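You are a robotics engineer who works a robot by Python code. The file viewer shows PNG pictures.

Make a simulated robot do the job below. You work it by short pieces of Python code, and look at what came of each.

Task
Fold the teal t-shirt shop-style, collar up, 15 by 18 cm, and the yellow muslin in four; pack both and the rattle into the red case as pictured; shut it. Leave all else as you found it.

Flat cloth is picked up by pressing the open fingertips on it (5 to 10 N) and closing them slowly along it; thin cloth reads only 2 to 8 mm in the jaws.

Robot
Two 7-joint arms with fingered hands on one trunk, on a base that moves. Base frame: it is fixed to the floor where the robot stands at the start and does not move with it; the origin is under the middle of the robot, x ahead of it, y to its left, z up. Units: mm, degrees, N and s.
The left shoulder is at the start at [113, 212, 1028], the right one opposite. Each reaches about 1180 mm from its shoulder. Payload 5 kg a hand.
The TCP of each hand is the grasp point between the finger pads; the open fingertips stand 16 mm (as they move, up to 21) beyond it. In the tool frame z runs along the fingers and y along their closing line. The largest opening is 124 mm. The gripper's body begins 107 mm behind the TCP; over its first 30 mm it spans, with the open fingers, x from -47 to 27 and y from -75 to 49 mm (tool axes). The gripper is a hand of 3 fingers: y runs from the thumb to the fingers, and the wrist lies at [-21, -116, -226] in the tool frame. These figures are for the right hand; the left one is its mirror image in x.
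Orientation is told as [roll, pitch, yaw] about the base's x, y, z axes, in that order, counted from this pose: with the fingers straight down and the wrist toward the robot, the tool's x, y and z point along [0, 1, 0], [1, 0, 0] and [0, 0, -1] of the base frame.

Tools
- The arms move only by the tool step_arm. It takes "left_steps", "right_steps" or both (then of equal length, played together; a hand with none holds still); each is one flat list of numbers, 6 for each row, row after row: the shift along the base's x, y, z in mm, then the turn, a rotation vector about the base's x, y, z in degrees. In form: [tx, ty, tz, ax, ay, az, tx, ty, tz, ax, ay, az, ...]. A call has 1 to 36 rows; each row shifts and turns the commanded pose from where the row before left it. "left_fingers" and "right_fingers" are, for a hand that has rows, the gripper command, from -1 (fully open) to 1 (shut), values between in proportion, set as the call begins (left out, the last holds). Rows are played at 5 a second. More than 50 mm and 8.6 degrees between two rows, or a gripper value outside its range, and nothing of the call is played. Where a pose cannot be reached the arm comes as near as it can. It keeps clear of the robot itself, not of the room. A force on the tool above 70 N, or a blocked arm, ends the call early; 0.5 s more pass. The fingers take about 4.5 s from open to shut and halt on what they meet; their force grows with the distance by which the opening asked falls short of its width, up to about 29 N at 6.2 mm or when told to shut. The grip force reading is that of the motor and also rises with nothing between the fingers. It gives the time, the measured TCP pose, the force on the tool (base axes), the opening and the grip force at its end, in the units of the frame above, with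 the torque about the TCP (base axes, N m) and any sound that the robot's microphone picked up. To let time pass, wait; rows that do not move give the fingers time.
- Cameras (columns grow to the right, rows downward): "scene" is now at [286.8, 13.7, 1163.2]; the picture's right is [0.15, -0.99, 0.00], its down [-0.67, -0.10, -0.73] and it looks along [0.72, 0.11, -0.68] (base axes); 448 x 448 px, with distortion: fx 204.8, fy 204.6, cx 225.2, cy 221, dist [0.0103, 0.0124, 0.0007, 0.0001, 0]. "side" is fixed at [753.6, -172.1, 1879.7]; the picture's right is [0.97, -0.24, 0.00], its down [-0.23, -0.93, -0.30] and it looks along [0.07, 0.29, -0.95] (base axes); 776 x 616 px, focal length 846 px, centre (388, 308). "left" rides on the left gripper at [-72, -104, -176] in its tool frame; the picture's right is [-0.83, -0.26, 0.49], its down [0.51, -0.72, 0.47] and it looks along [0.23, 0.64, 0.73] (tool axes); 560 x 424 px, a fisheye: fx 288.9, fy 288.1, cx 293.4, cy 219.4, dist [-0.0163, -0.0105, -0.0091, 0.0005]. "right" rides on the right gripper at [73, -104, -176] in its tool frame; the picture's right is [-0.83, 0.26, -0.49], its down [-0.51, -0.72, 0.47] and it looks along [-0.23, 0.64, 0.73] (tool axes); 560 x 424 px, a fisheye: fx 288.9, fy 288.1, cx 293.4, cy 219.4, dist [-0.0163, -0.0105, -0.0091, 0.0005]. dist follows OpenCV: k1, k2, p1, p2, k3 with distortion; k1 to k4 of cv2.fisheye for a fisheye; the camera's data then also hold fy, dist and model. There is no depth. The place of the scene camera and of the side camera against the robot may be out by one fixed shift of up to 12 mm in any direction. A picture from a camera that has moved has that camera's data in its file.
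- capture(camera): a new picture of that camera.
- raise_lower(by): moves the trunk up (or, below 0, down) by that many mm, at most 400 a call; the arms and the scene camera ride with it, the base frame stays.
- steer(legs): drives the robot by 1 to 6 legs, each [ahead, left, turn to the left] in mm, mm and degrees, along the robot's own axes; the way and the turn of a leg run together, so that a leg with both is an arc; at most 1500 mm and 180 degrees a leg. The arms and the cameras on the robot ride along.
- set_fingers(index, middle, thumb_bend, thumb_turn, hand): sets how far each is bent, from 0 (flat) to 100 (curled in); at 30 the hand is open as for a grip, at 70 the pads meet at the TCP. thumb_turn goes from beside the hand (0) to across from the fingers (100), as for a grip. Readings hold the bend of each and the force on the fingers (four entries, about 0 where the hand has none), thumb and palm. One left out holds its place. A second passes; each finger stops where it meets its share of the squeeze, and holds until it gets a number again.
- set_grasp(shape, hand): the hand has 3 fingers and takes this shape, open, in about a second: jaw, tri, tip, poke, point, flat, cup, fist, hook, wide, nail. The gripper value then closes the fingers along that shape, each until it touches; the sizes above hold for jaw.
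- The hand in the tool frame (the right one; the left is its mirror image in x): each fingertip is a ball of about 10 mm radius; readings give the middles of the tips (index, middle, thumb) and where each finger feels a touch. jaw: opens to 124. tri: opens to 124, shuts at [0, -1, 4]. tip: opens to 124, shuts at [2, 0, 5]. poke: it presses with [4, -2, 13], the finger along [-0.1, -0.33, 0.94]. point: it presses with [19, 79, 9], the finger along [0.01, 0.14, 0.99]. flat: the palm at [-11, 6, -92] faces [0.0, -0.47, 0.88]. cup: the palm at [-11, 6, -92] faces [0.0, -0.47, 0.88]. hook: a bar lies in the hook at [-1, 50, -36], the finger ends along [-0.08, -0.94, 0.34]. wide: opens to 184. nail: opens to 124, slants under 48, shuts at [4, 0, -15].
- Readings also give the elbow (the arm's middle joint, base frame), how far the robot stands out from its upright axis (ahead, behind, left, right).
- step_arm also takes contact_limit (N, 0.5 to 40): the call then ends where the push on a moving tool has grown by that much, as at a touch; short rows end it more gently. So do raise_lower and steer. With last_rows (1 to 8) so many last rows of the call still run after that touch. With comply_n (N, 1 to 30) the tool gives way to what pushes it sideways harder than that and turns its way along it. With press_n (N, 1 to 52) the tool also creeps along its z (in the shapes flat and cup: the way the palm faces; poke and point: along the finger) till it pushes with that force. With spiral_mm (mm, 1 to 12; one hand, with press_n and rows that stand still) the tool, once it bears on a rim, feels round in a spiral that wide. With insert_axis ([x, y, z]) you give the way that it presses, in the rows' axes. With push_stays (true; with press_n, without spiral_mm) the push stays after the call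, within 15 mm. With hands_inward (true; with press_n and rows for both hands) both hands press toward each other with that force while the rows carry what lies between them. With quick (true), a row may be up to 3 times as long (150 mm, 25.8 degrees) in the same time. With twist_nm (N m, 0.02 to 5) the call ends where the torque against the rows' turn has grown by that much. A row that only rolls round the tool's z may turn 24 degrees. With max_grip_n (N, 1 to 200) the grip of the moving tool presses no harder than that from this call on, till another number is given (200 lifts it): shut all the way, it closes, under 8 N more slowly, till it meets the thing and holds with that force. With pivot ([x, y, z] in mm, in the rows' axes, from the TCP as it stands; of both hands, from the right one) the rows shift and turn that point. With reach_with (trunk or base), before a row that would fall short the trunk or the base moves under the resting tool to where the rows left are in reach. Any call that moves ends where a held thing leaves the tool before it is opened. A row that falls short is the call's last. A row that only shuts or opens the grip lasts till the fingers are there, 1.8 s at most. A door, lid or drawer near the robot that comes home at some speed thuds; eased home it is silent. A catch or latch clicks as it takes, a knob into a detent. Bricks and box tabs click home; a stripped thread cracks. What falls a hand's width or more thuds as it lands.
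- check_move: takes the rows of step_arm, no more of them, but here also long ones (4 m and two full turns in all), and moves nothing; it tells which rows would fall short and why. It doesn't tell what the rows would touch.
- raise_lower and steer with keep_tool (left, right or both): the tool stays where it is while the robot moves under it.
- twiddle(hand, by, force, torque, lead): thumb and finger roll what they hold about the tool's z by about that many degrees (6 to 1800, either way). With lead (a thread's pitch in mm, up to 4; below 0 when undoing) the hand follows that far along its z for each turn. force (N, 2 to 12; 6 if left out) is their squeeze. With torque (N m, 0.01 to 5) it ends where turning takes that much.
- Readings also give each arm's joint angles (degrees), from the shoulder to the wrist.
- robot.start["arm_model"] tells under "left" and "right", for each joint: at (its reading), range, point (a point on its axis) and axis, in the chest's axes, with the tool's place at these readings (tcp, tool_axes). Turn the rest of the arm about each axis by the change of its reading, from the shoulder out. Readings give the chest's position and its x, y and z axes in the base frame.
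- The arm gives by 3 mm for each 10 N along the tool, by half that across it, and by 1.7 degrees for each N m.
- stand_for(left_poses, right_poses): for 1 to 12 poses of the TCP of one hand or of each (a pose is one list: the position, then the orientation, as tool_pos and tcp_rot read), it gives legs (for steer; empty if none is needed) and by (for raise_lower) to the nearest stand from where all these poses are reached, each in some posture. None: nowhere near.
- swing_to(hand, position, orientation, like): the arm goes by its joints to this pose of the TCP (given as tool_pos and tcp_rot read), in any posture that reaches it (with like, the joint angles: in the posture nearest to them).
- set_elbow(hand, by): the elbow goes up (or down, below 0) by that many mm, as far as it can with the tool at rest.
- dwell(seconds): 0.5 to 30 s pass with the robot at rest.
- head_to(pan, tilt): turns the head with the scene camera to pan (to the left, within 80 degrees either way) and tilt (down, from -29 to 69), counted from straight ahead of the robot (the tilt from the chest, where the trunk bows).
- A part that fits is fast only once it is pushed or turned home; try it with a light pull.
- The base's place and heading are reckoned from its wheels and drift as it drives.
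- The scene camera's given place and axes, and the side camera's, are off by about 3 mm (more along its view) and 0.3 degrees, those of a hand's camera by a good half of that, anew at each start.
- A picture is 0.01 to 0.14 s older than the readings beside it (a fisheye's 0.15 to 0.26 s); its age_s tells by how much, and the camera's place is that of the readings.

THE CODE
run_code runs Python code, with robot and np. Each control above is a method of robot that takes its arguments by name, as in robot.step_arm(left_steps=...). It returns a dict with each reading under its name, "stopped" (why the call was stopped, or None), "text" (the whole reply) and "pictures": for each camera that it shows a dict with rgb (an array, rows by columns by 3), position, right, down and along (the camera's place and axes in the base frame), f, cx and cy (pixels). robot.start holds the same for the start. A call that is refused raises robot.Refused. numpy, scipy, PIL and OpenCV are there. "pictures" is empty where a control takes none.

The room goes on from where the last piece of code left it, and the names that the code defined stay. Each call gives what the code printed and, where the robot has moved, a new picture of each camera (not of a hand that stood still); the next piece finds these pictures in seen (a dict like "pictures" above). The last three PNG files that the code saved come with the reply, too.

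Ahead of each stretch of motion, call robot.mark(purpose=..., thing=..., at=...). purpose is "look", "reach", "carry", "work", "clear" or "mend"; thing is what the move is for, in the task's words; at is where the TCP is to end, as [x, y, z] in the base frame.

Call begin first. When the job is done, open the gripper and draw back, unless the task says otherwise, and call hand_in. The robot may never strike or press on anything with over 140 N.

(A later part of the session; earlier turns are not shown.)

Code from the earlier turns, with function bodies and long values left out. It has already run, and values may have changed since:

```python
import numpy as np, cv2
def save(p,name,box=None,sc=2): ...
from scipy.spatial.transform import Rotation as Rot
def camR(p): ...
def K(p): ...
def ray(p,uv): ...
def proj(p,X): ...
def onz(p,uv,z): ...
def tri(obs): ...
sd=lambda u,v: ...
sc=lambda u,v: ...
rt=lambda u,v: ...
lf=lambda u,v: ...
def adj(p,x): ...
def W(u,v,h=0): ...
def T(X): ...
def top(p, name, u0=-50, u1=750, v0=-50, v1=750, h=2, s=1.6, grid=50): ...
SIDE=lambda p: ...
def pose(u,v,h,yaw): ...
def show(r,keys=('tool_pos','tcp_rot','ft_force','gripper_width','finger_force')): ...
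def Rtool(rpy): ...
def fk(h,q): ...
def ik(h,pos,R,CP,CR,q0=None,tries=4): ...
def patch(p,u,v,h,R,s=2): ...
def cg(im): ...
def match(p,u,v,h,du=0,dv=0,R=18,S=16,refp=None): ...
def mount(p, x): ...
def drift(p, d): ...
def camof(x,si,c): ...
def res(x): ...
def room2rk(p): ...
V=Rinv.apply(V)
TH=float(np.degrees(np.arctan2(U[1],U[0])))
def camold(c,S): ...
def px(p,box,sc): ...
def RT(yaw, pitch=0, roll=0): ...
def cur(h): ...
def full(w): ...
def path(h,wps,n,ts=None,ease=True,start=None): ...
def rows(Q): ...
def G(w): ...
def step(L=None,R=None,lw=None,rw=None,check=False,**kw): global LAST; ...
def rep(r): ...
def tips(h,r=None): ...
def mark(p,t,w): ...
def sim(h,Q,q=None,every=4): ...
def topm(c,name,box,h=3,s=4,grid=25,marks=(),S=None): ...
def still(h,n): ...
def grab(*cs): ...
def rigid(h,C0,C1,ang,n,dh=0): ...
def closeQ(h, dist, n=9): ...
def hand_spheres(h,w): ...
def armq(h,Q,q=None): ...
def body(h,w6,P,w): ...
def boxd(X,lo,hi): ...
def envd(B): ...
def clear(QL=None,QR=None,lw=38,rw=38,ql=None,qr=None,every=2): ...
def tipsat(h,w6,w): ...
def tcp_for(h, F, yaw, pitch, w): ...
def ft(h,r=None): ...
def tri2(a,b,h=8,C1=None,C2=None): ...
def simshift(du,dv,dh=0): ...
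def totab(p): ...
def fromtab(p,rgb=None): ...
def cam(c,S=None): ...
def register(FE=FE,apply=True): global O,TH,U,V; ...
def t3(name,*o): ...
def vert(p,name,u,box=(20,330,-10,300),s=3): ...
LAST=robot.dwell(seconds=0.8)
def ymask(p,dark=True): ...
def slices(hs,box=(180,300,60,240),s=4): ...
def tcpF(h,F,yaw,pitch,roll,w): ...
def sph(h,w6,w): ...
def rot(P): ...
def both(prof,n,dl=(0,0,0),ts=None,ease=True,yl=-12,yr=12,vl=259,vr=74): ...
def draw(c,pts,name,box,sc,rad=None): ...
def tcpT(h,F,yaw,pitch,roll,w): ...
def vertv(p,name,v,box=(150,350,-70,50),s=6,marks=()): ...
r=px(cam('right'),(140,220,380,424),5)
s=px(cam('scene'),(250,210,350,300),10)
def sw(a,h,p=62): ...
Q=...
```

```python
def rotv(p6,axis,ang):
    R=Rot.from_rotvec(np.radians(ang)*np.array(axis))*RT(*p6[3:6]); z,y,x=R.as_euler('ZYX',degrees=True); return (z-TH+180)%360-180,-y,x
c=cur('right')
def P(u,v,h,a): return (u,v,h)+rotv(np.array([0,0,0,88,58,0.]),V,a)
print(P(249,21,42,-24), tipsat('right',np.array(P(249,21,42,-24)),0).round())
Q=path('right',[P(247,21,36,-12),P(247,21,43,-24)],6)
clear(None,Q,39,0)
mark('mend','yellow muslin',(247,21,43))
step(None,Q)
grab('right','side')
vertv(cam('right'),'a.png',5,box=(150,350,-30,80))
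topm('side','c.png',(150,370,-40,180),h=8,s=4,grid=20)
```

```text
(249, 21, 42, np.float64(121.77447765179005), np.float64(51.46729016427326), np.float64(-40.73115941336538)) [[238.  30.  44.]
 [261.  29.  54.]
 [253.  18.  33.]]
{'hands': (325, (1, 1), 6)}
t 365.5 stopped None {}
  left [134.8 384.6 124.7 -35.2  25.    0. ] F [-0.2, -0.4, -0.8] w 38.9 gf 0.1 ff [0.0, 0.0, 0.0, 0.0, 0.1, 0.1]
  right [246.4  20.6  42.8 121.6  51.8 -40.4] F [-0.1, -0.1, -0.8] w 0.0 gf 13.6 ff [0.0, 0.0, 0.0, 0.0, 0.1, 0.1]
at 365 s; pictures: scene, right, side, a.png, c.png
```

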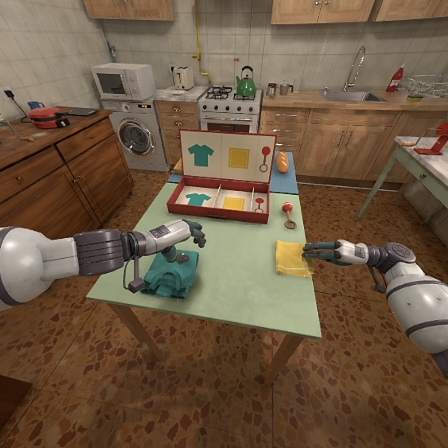

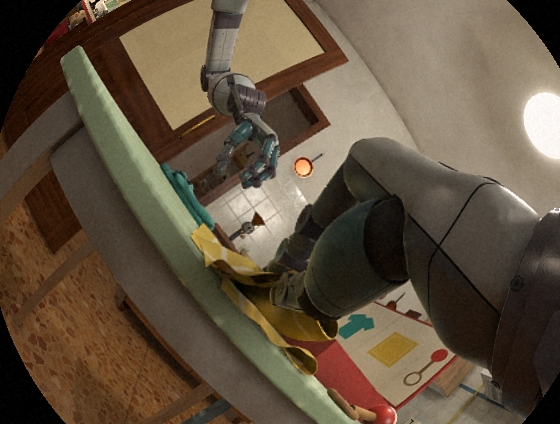

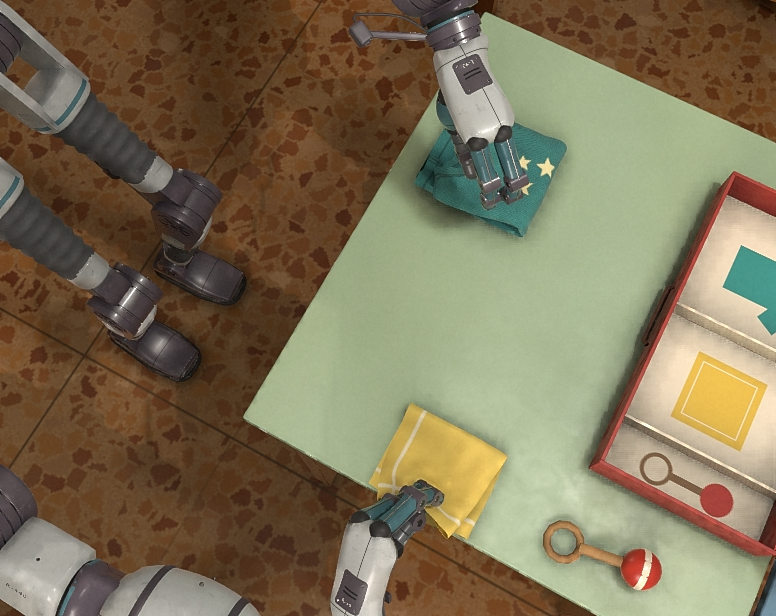

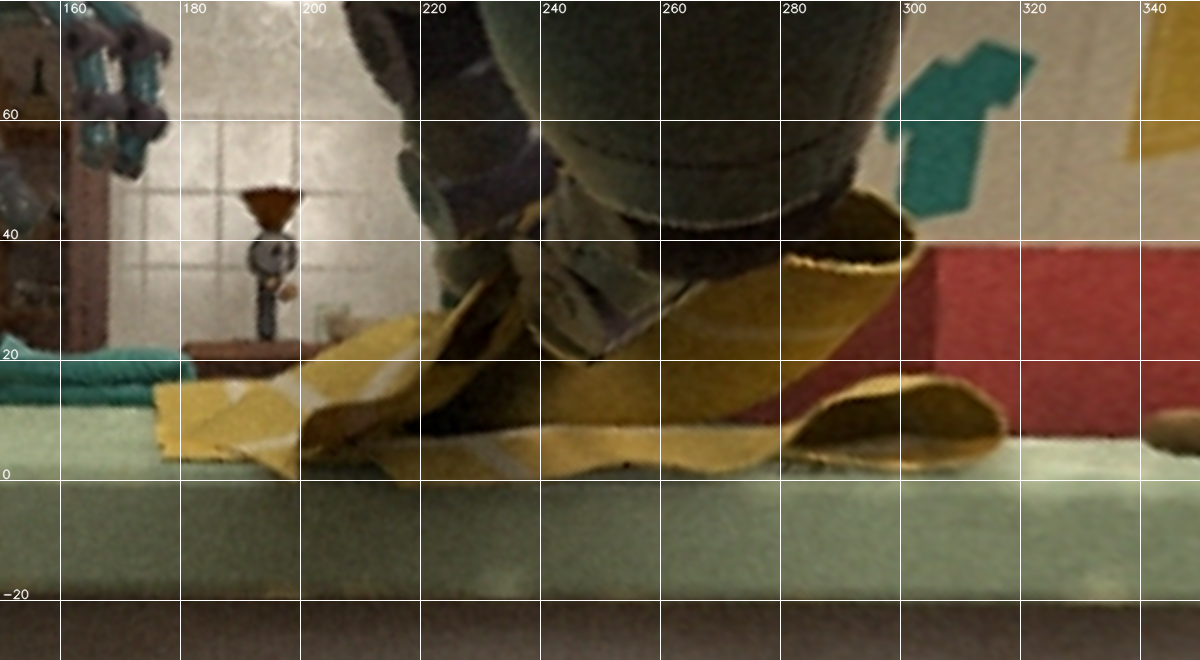

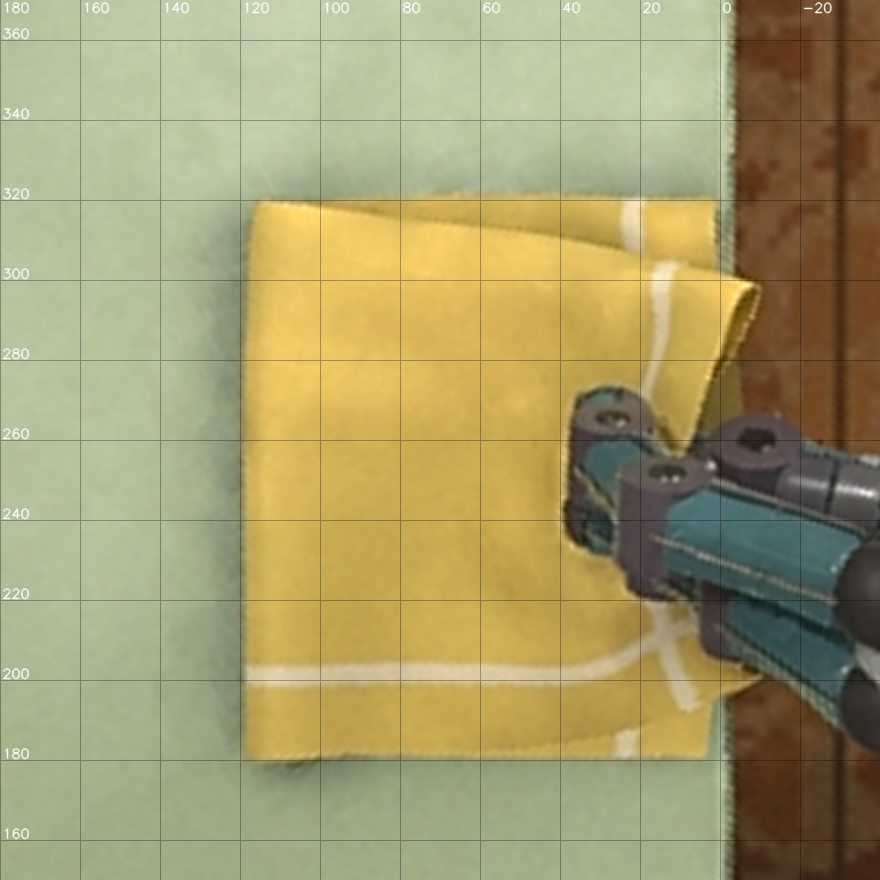

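```python
Q=path('right',[P(254,23,38,-17),P(255,25,30,-6)],6)
mark('work','yellow muslin',(255,25,30))
step(None,Q)
mark('clear','yellow muslin',(255,-35,45))
Q=path('right',[P(255,26,33,-5),P(255,27,37,-4)],4,ease=False)
step(None,Q,rw=18)
grab('right')
vertv(cam('right'),'b.png',5,box=(150,350,-30,80))
Q=path('right',[P(255,5,37,-3),P(255,-28,40,0)],6)
step(None,Q)
grab('right','side')
vertv(cam('right'),'a.png',5,box=(150,350,-30,80))
topm('side','c.png',(150,370,-40,180),h=8,s=4,grid=20)
```

```text
t 367.0 stopped None {}
  left [134.8 384.7 124.8 -35.2  25.    0. ] F [0.1, -0.4, -0.9] w 38.9 gf 0.1 ff [0.1, 0.0, 0.0, 0.0, 0.0, 0.0]
  right [254.7  24.9  30.   97.6  57.6 -11.2] F [-0.2, -0.1, -0.7] w 0.0 gf 12.7 ff [0.1, 0.0, 0.0, 0.0, 0.0, 0.1]
t 368.3 stopped None {}
  left [134.8 384.7 124.7 -35.2  25.    0. ] F [0.2, -0.2, -0.8] w 38.9 gf 0.0 ff [0.0, 0.0, 0.0, 0.0, 0.0, 0.1]
  right [255.5  26.8  37.3  94.8  57.9  -7.9] F [-0.1, 0.0, -0.8] w 17.9 gf 0.0 ff [0.1, 0.1, 0.1, 0.0, 0.0, 0.1]
t 369.9 stopped None {}
  left [134.8 384.7 124.7 -35.2  25.    0. ] F [0.3, -0.5, -0.6] w 38.9 gf 0.0 ff [0.1, 0.0, 0.0, 0.0, 0.1, 0.0]
  right [254.7 -28.   40.   88.1  57.9  -0.1] F [-0.2, 0.2, -0.6] w 17.9 gf 0.1 ff [0.0, 0.0, 0.0, 0.0, 0.0, 0.1]
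at 370 s; pictures: scene, right, side, b.png, a.png, c.png
```

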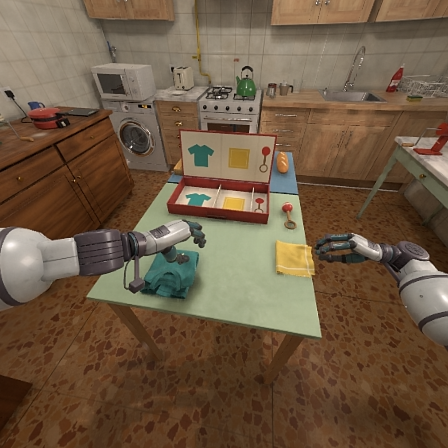

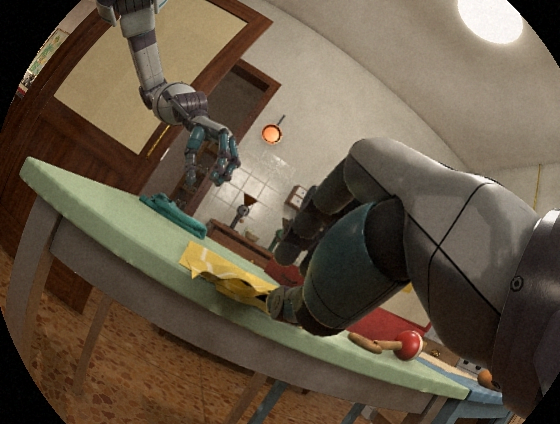

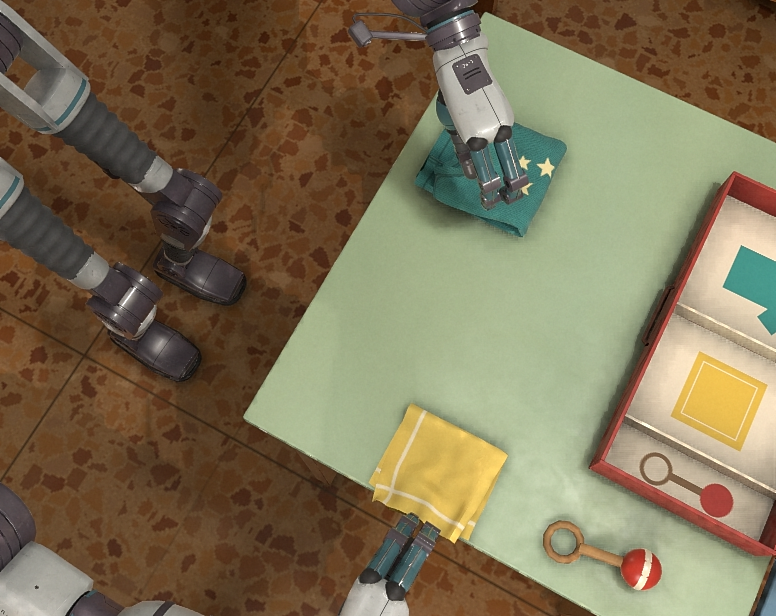

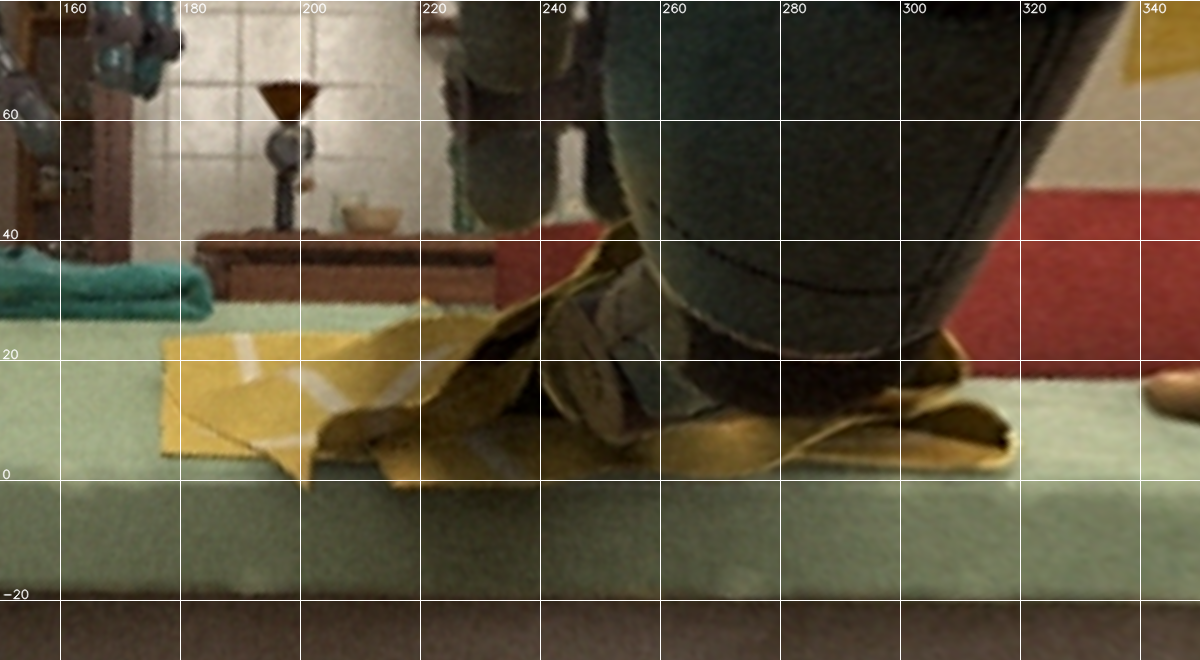

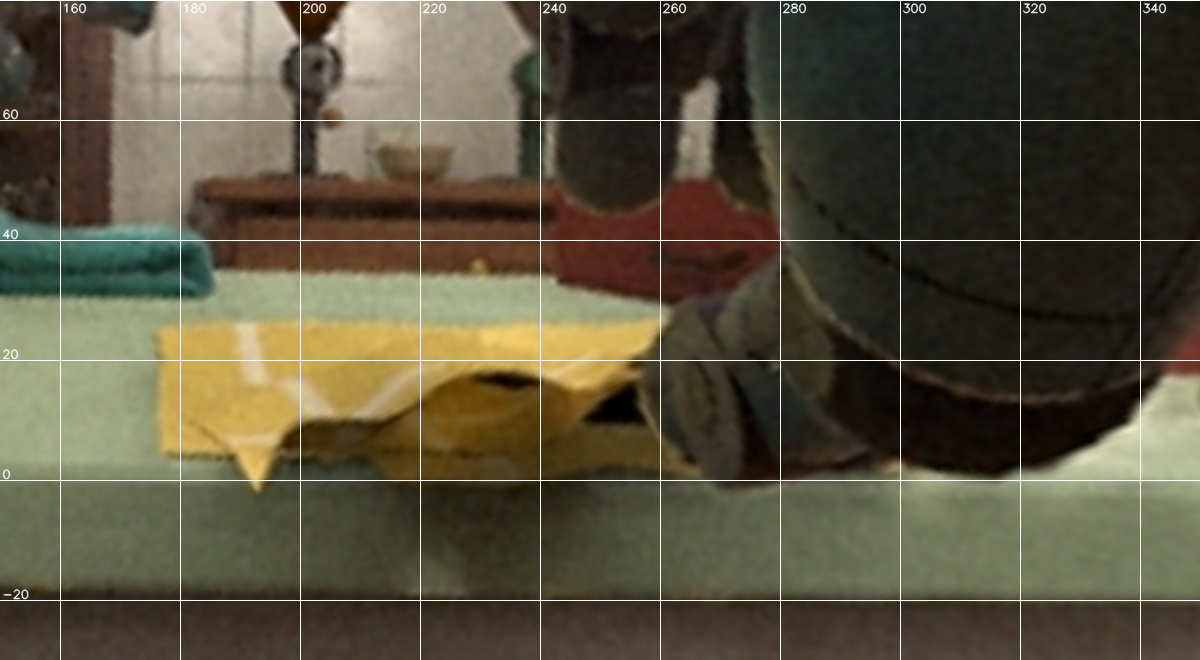

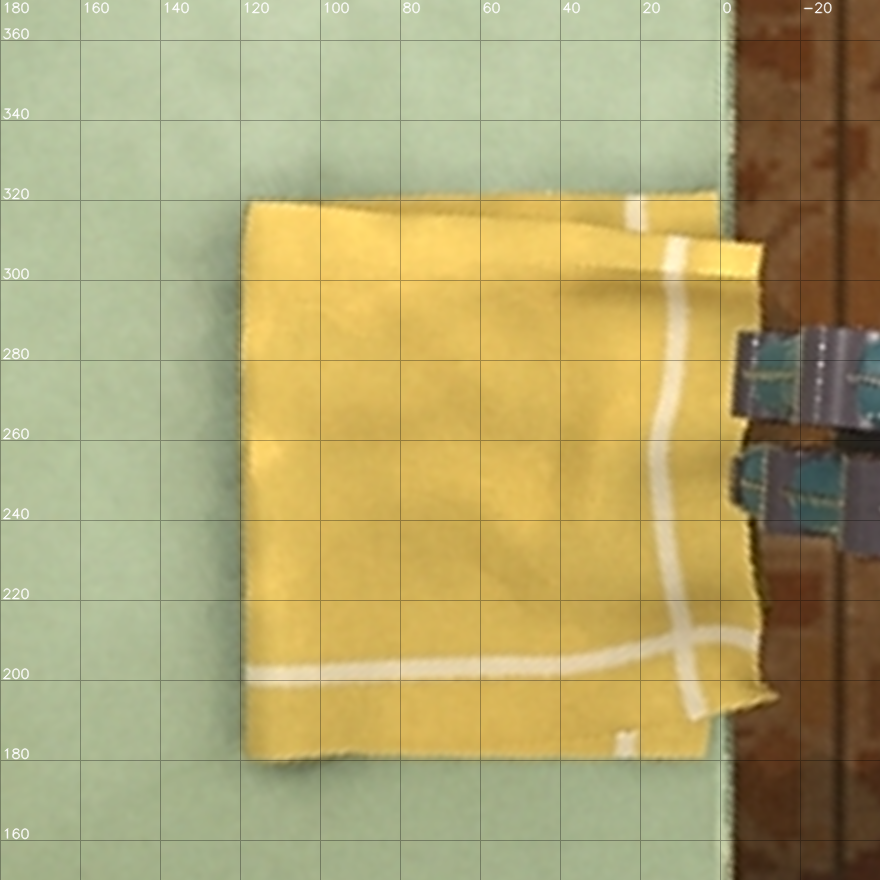

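```python
grab('left','scene','side','right')
topm('scene','a.png',(0,260,340,600),h=20,s=4,grid=20)
topm('side','b.png',(0,260,340,600),h=20,s=4,grid=20)
save(cam('left'),'c.png',None,2)
print(LAST['text'][:3000])
print(robot.start['arm_model']['left'])
```

```text
time: 369.9
left_tool_pos: [973.7, 249.1, 916.9]
left_tcp_rot: [0.0, -25.0, -78.8]
left_ft_force: [0.3, -0.5, -0.6]
left_moment: [0.0, 0.01, -0.04]
left_gripper_width: 38.9
left_finger_force: 0.0
left_shape: jaw
left_bend: [57.0, 57.0, 58.0, 100.0]
left_finger forces: [0.1, 0.0, 0.0, 0.0, 0.1, 0.0]
left_fingertips: [[-8.7, 29.5, 5.7], [16.2, 29.9, 4.8], [0.0, -30.0, 3.5]]
left_joint angles: [74.6, 74.7, -73.0, 133.8, 20.2, -28.9, 53.9]
left_elbow: [1015.1, 879.9, 1157.1]
right_tool_pos: [775.9, -132.5, 832.2]
right_tcp_rot: [-0.1, -57.9, 44.5]
right_ft_force: [-0.2, 0.2, -0.6]
right_moment: [0.03, -0.08, -0.05]
right_gripper_width: 17.9
right_finger_force: 0.1
right_shape: jaw
right_bend: [64.0, 64.0, 64.0, 100.0]
right_finger forces: [0.0, 0.0, 0.0, 0.0, 0.0, 0.1]
right_fingertips: [[7.6, 19.1, 4.3], [-15.6, 17.4, 5.8], [0.0, -19.8, 3.2]]
right_joint angles: [52.6, 35.5, -20.1, 65.7, 135.3, -86.6, -94.8]
right_elbow: [299.1, -14.9, 915.0]
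right joints allow a turn about the tool's z of: [90.0, -90.0]
trunk travel left (down, up): [-447.0, 116.0]
robot x, y, heading: [422.4, 523.6, -42.8]
stands out: [760.0, 260.0, 750.0, 580.0]
chest position: [458.3, 490.4, 1263.1]
chest axes: [[0.661, -0.6101, -0.4369], [0.6783, 0.7348, -0.0001], [0.3211, -0.2963, 0.8995]]
head pan, tilt: [8.6, 43.0]
{'at': [97.42, 66.5, -29.05, 126.05, 69.17, -97.81, 44.72], 'range': [[-66.0, 170.0], [-23.0, 147.0], [-147.0, 147.0], [2.0, 144.0], [-164.0, 164.0], [-115.0, 115.0], [-172.0, 172.0]], 'point': [[20.0, 127.9, 0.0], [20.0, 211.7, 0.0], [76.7, 343.3, 7.4], [220.9, 643.5, 57.8], [244.0, 567.6, 180.2], [253.9, 358.6, 395.5], [307.3, 358.2, 382.3]], 'axis': [[0.0, -1.0, 0.0], [-0.1292, 0.0, 0.9916], [-0.3954, -0.9171, -0.0515], [0.8577, -0.3485, -0.3779], [-0.033, 0.6963, -0.717], [-0.1745, -0.7104, -0.6818], [-0.9705, 0.0071, 0.241]], 'slides': [False, False, False, False, False, False, False], 'tcp': [485.8, 335.5, 293.4], 'tool_axes': [[0.0069, 1.0, -0.0015], [0.7765, -0.0044, 0.6301], [0.6301, -0.0055, -0.7765]]}
at 370 s; pictures: a.png, b.png, c.png
```

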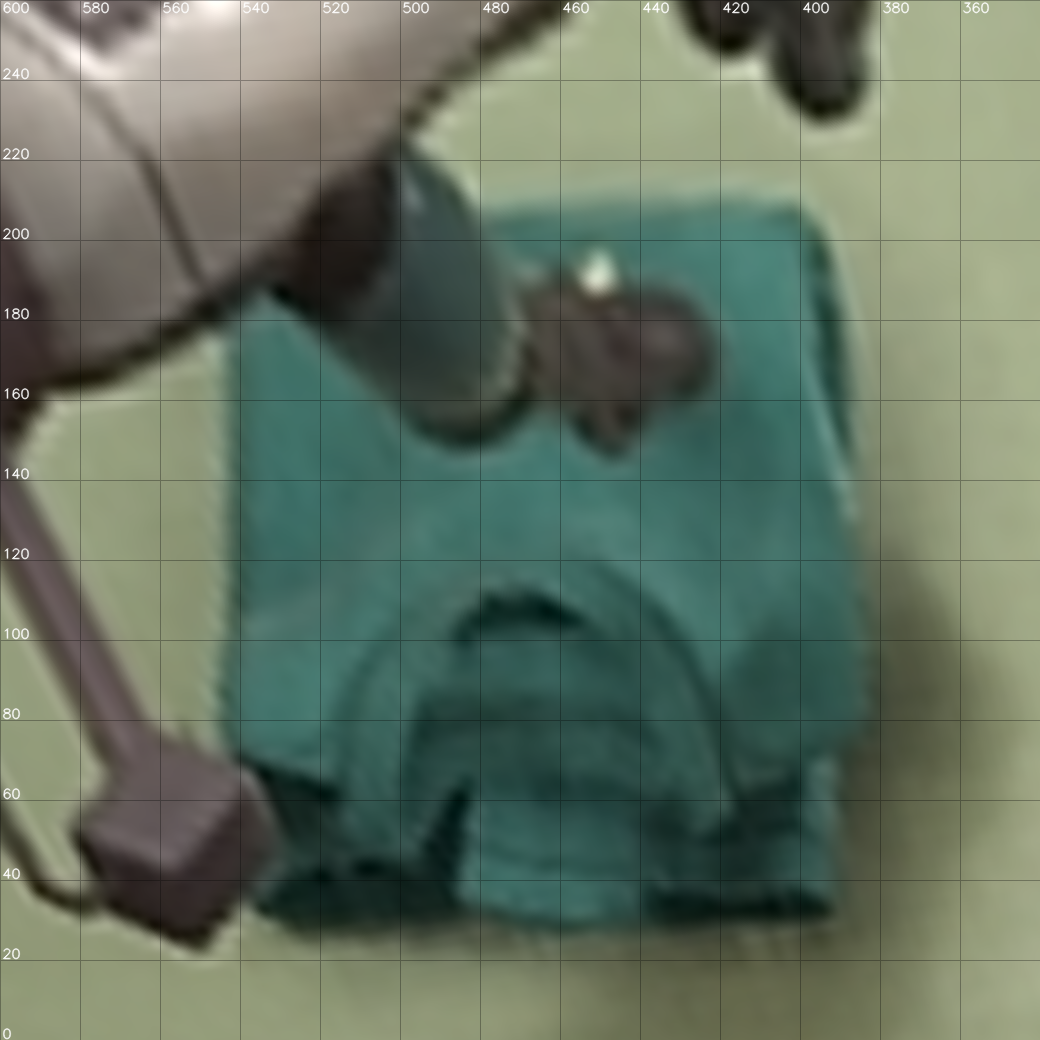

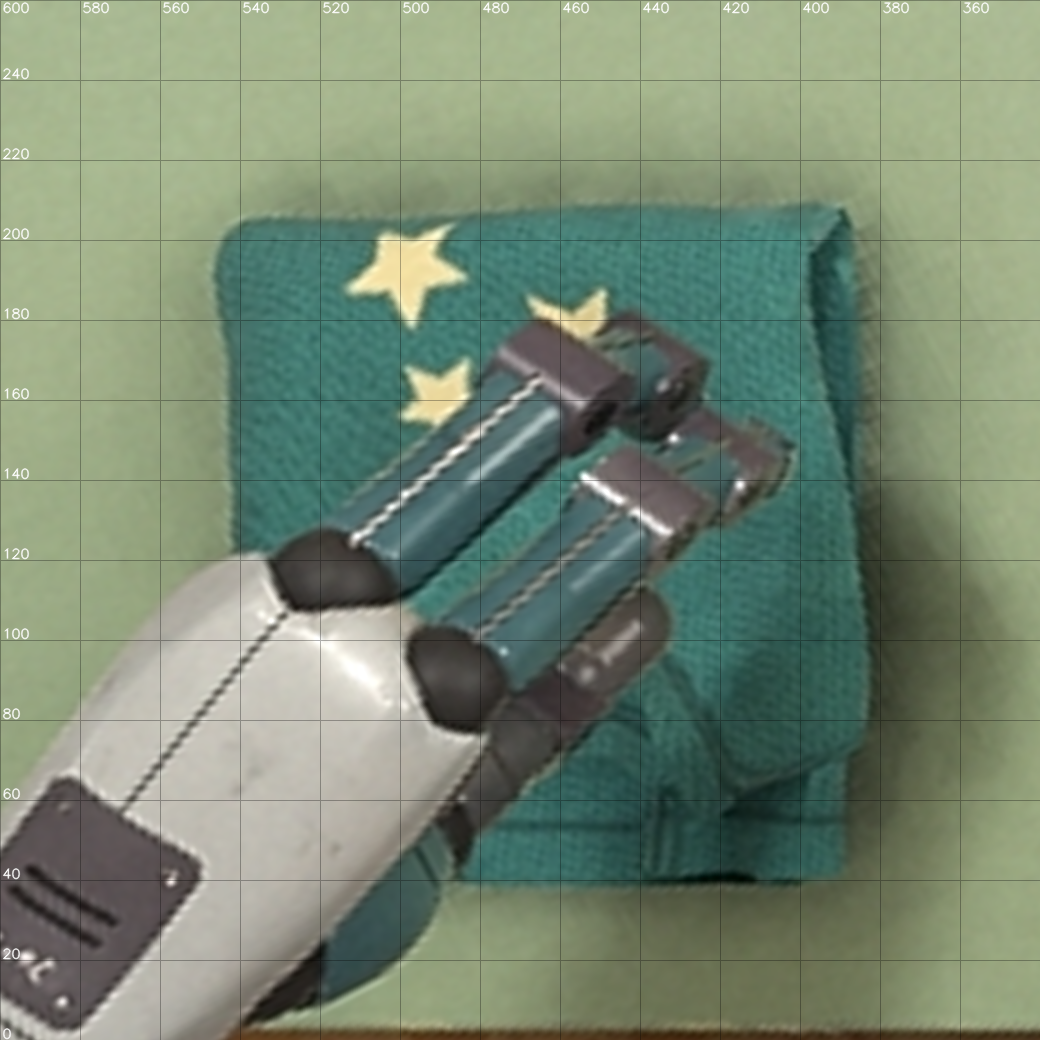

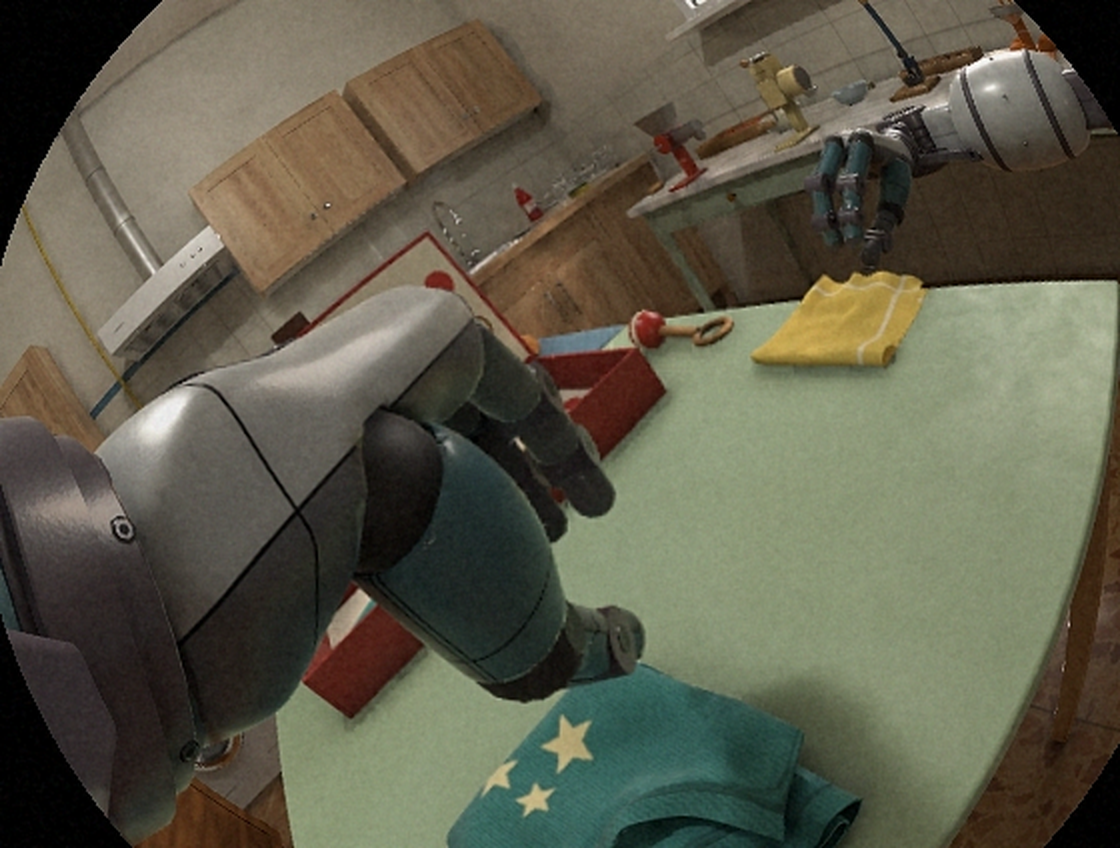

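```python
topm('side','a.png',(-50,450,500,900),h=0,s=2,grid=50)
topm('scene','b.png',(-900,1200,400,1800),h=-792,s=0.6,grid=200)
print(T(LAST['left_elbow']))
Q1=path('left',[(140,455,110,-70,8),(140,468,50,-90,0),(140,468,32,-90,0)],12)
Q2=path('left',[(125,672,32,0,0)],14,start=Q1[-1])
Q3=path('left',[(125,690,75,-15,8),(125,760,70,-60,35),(125,785,15,-90,62)],16,start=Q2[-1])
Q4=path('left',[(125,715,10,-90,66),(125,700,100,-90,55),(140,680,210,-85,35),(450,530,230,-25,30),(600,492,170,0,30),(480,492,55,0,30)],30,start=Q3[-1])
q=None
for Q in (Q1,Q2,Q3,Q4):
    q,_=clear(Q,None,55,18,ql=q); print(q.round())
QQ=np.vstack([Q1[::3],Q2[2::3],Q3[1::3],Q4[3::3]]); step(QQ,None,check=True)
```

```text
[-270.2  870.1  364.9]
{'hands': (366, (1, 1), 0)}
[ 86.  65. -78. 106. 107. -57. -62.]
{'hands': (407, (7, 0), 0)}
[ 78.  87. -79. 119.  43. -41.  53.]
{'hands': (632, (17, 1), 0), 'Lik': (-174, 0, 14)}
[  55.   62.  -45.   50.  163. -108. -115.]
{'hands': (408, (17, 6), 30), 'Lwalls': (-8, 11, 30), 'Llid': (15, 1, 24), 'Lik': (-33, 0, 0)}
[ 63.  38. -41.  87.   8. -40.  47.]
left_steps 25 137.7 27.1
left hand would fall short: row 15, 16 (row 15: joint 6 at its end (1 is at the shoulder); short by 14.0 mm and 7.0 degrees; another posture of the arm reaches the last pose; with reach_with the robot looks for a place from which the rows are in reach)
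at 370 s; pictures: scene, side, a.png, b.png
```

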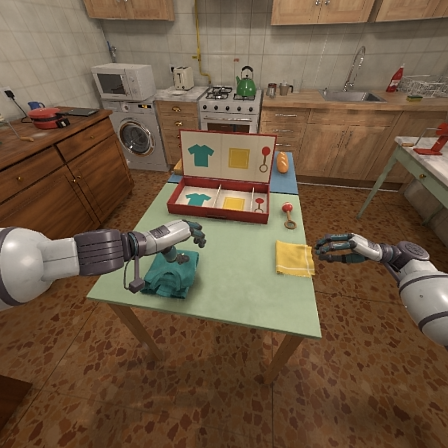

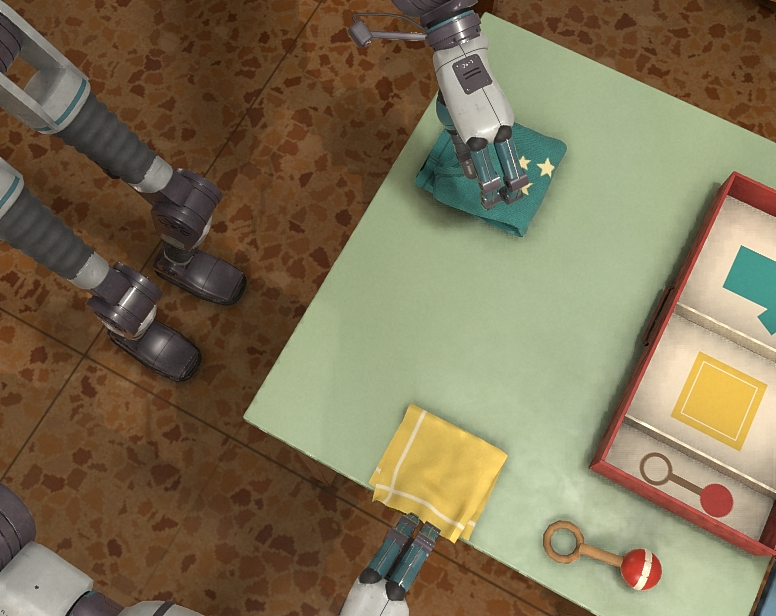

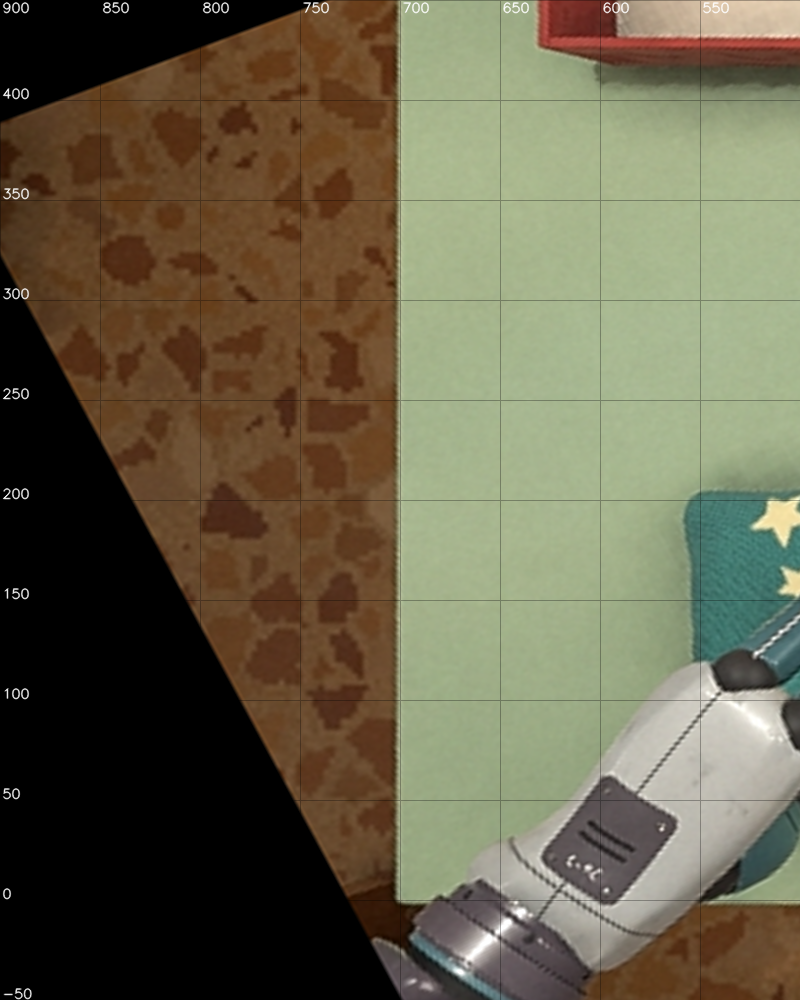

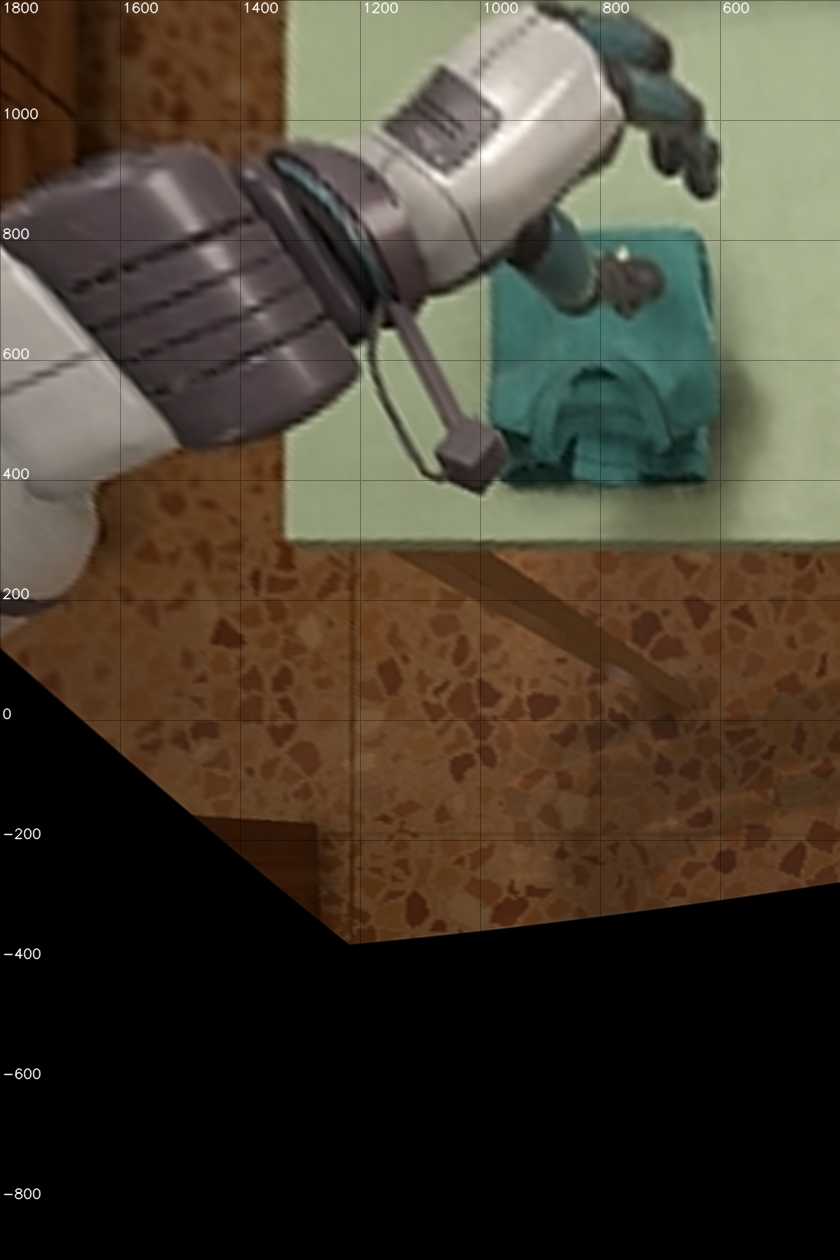

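```python
Q=path('right',[(260,5,72,89,34),(266,52,58,90,6),(266,57,31,90,0)],13)
Q2=path('right',[(261,54,26,45,0),(253,34,26,8,0),(250,15,26,0,0)],16,start=Q[-1])
Q3=path('right',[(250,8,55,8,5),(250,-45,62,55,32),(250,-84,20,88,62)],16,start=Q2[-1])
print(min(sph('right',q,40)[[0,5,10],2].min() for q in Q[:9]))
step(None,np.vstack([Q[::2],Q2[2::2],Q3[2::2]]),check=True)
mark('reach','yellow muslin',(266,57,24))
step(None,Q,rw=40)
step(None,still('right',5),press_n=4)
print(tips('right'))
grab('right','left')
save(cam('right'),'a.png',(140,100,400,360),4)
save(cam('left'),'b.png',(350,90,500,210),7)
```

```text
12.973376591947954
right_steps 22 26.7 18.3
every row is in reach
t 372.9 stopped None {}
  left [134.8 384.7 124.8 -35.2  25.    0. ] F [0.5, 0.1, -1.0] w 38.9 gf 0.1 ff [0.0, 0.0, 0.0, 0.0, 0.1, 0.1]
  right [266.   56.8  31.1  89.7  -0.1   0. ] F [-0.1, -0.2, 0.2] w 38.1 gf 0.0 ff [0.0, 0.0, 0.1, 0.0, 0.0, 0.0]
t 374.2 stopped None {}
  left [134.8 384.7 124.8 -35.2  25.    0. ] F [0.3, 0.0, -1.0] w 38.9 gf 0.1 ff [0.0, 0.0, 0.1, 0.0, 0.0, 0.0]
  right [266.3  56.9  22.7  89.7  -0.    0. ] F [-0.3, -0.2, 0.1] w 38.1 gf 0.1 ff [0.0, 0.0, 0.0, 0.0, 0.1, 0.0]
[[257.6  87.9  17.4]
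 [282.6  87.1  17.5]
 [266.7  25.4  19.9]]
at 374 s; pictures: scene, right, side, a.png, b.png
```

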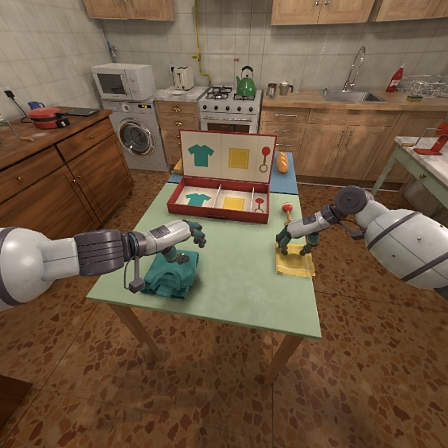

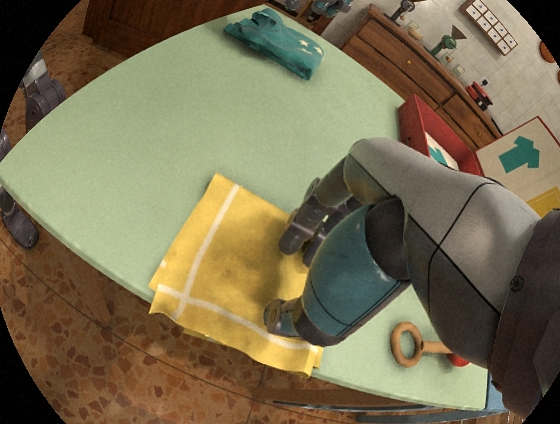

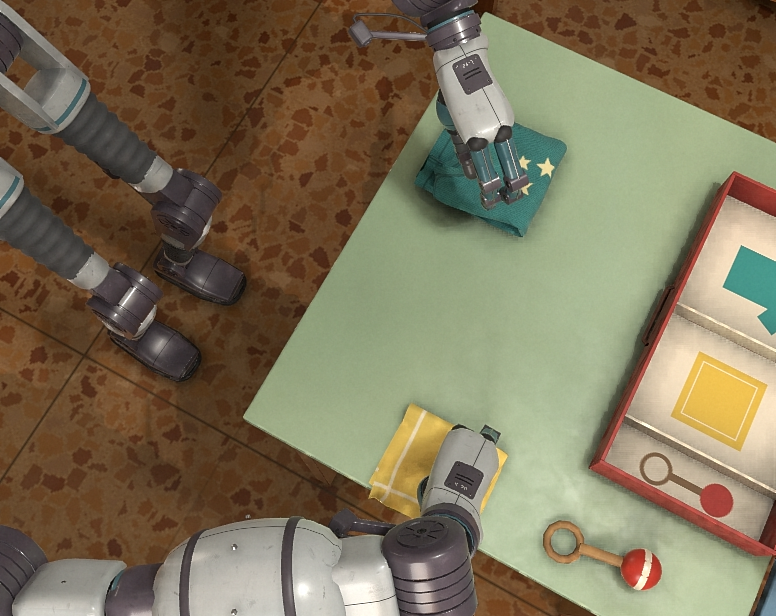

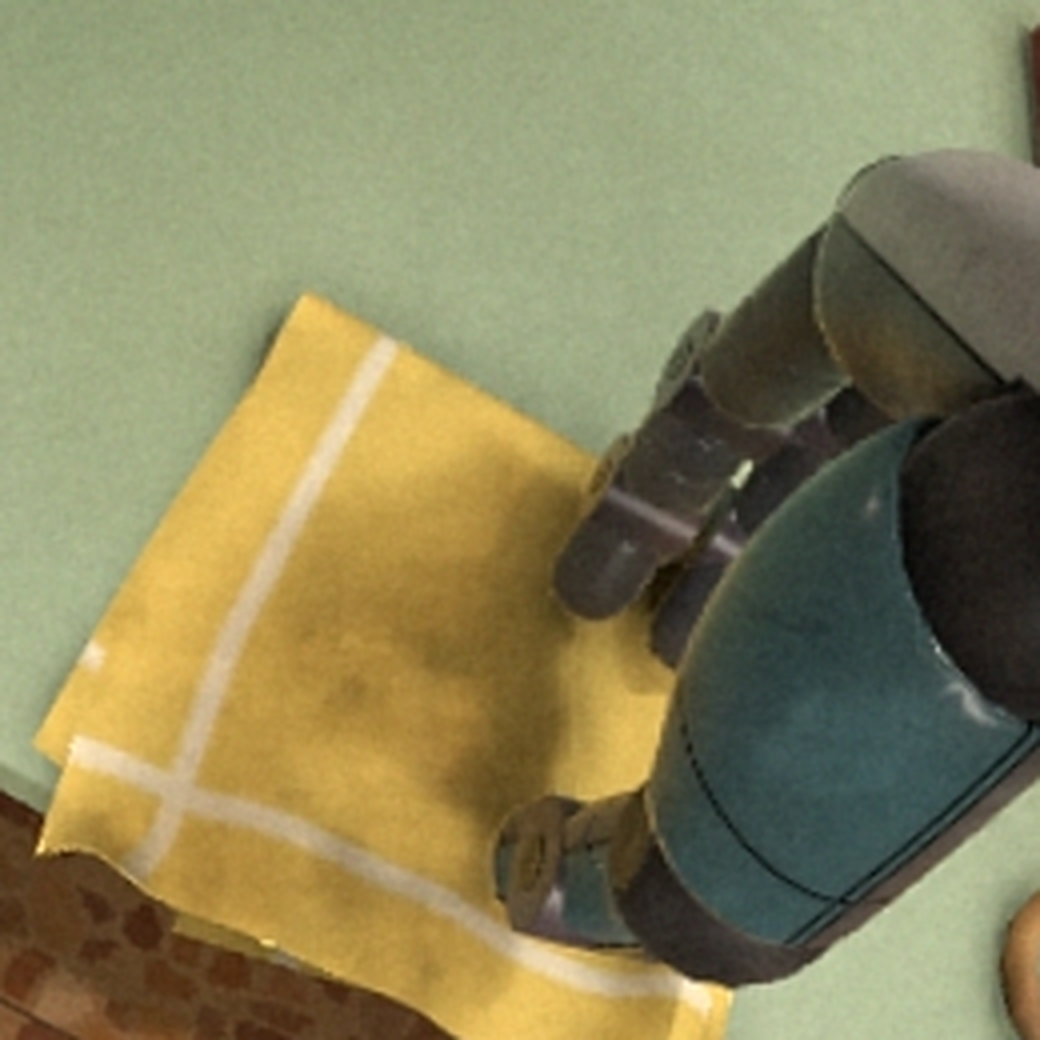

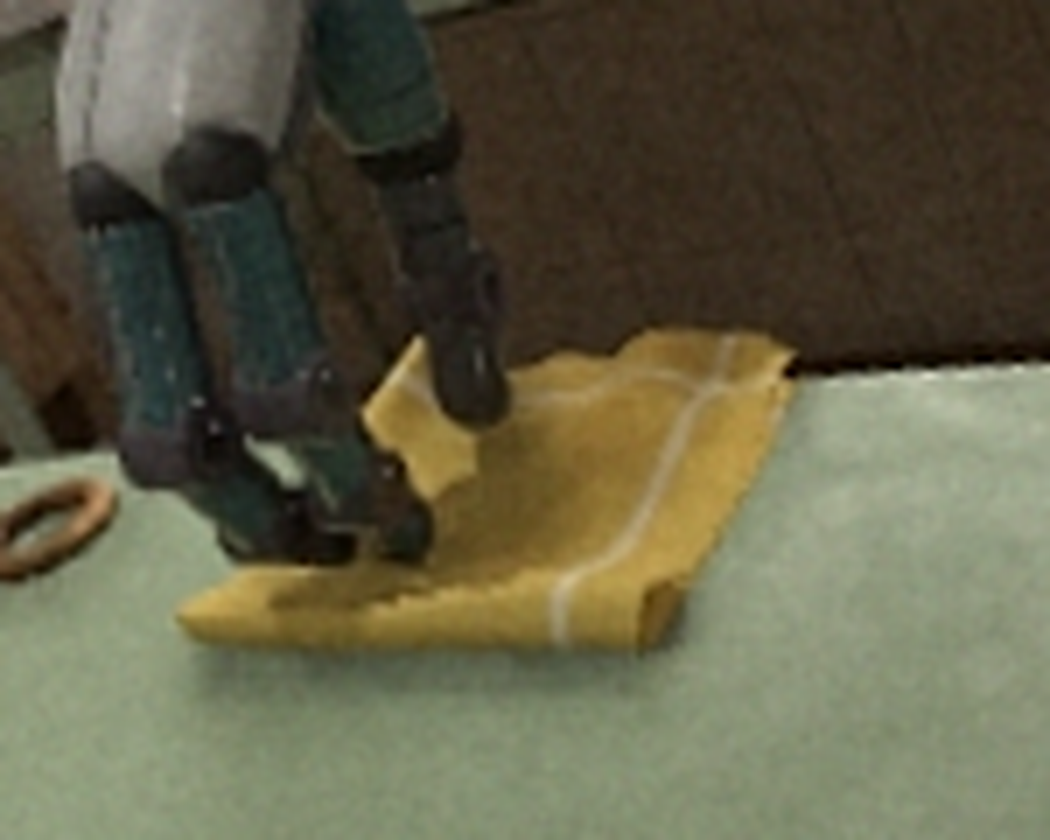

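```python
mark('work','yellow muslin',(250,15,19))
step(None,path('right',[(266,57,21.5,89.7,1.5)],4),press_n=4.5)
F=ft('right')[0][2]
if F<2.5: step(None,still('right',3),press_n=4.5)
F=ft('right')[0][2]; H=cur('right')[2]; print(F,H)
if F>2.5:
    Q2=path('right',[(261,54,H,45,1.5),(253,34,H,8,1.5),(250,15,H,0,1.5)],18)
    step(None,Q2,press_n=4)
grab('right','left','side')
save(cam('right'),'a.png',(140,100,400,400),4)
save(cam('left'),'b.png',(350,90,500,210),7)
topm('side','c.png',(150,370,-80,140),h=8,s=4,grid=20)
```

```text
t 375.4 stopped None {}
  left [134.4 384.7 124.8 -35.2  25.    0. ] F [0.5, -0.2, -0.8] w 38.9 gf 0.0 ff [0.0, 0.0, 0.0, 0.1, 0.0, 0.0]
  right [266.   57.3  19.6  89.7   1.   -0.2] F [-0.8, -0.6, 7.3] w 38.8 gf 0.1 ff [0.0, 0.1, 0.1, 0.0, 0.0, 0.0]
7.3 19.58122754386784
t 379.5 stopped None {}
  left [134.4 384.7 125.1 -35.2  25.    0. ] F [0.6, -0.3, -0.7] w 38.9 gf 0.0 ff [0.0, 0.1, 0.0, 0.0, 0.0, 0.0]
  right [249.9  14.7  20.6  -0.    1.6   0.3] F [0.7, 0.7, 3.9] w 40.5 gf 0.1 ff [0.0, 0.1, 0.0, 0.0, 0.0, 0.0]
at 380 s; pictures: scene, right, side, a.png, b.png, c.png
```

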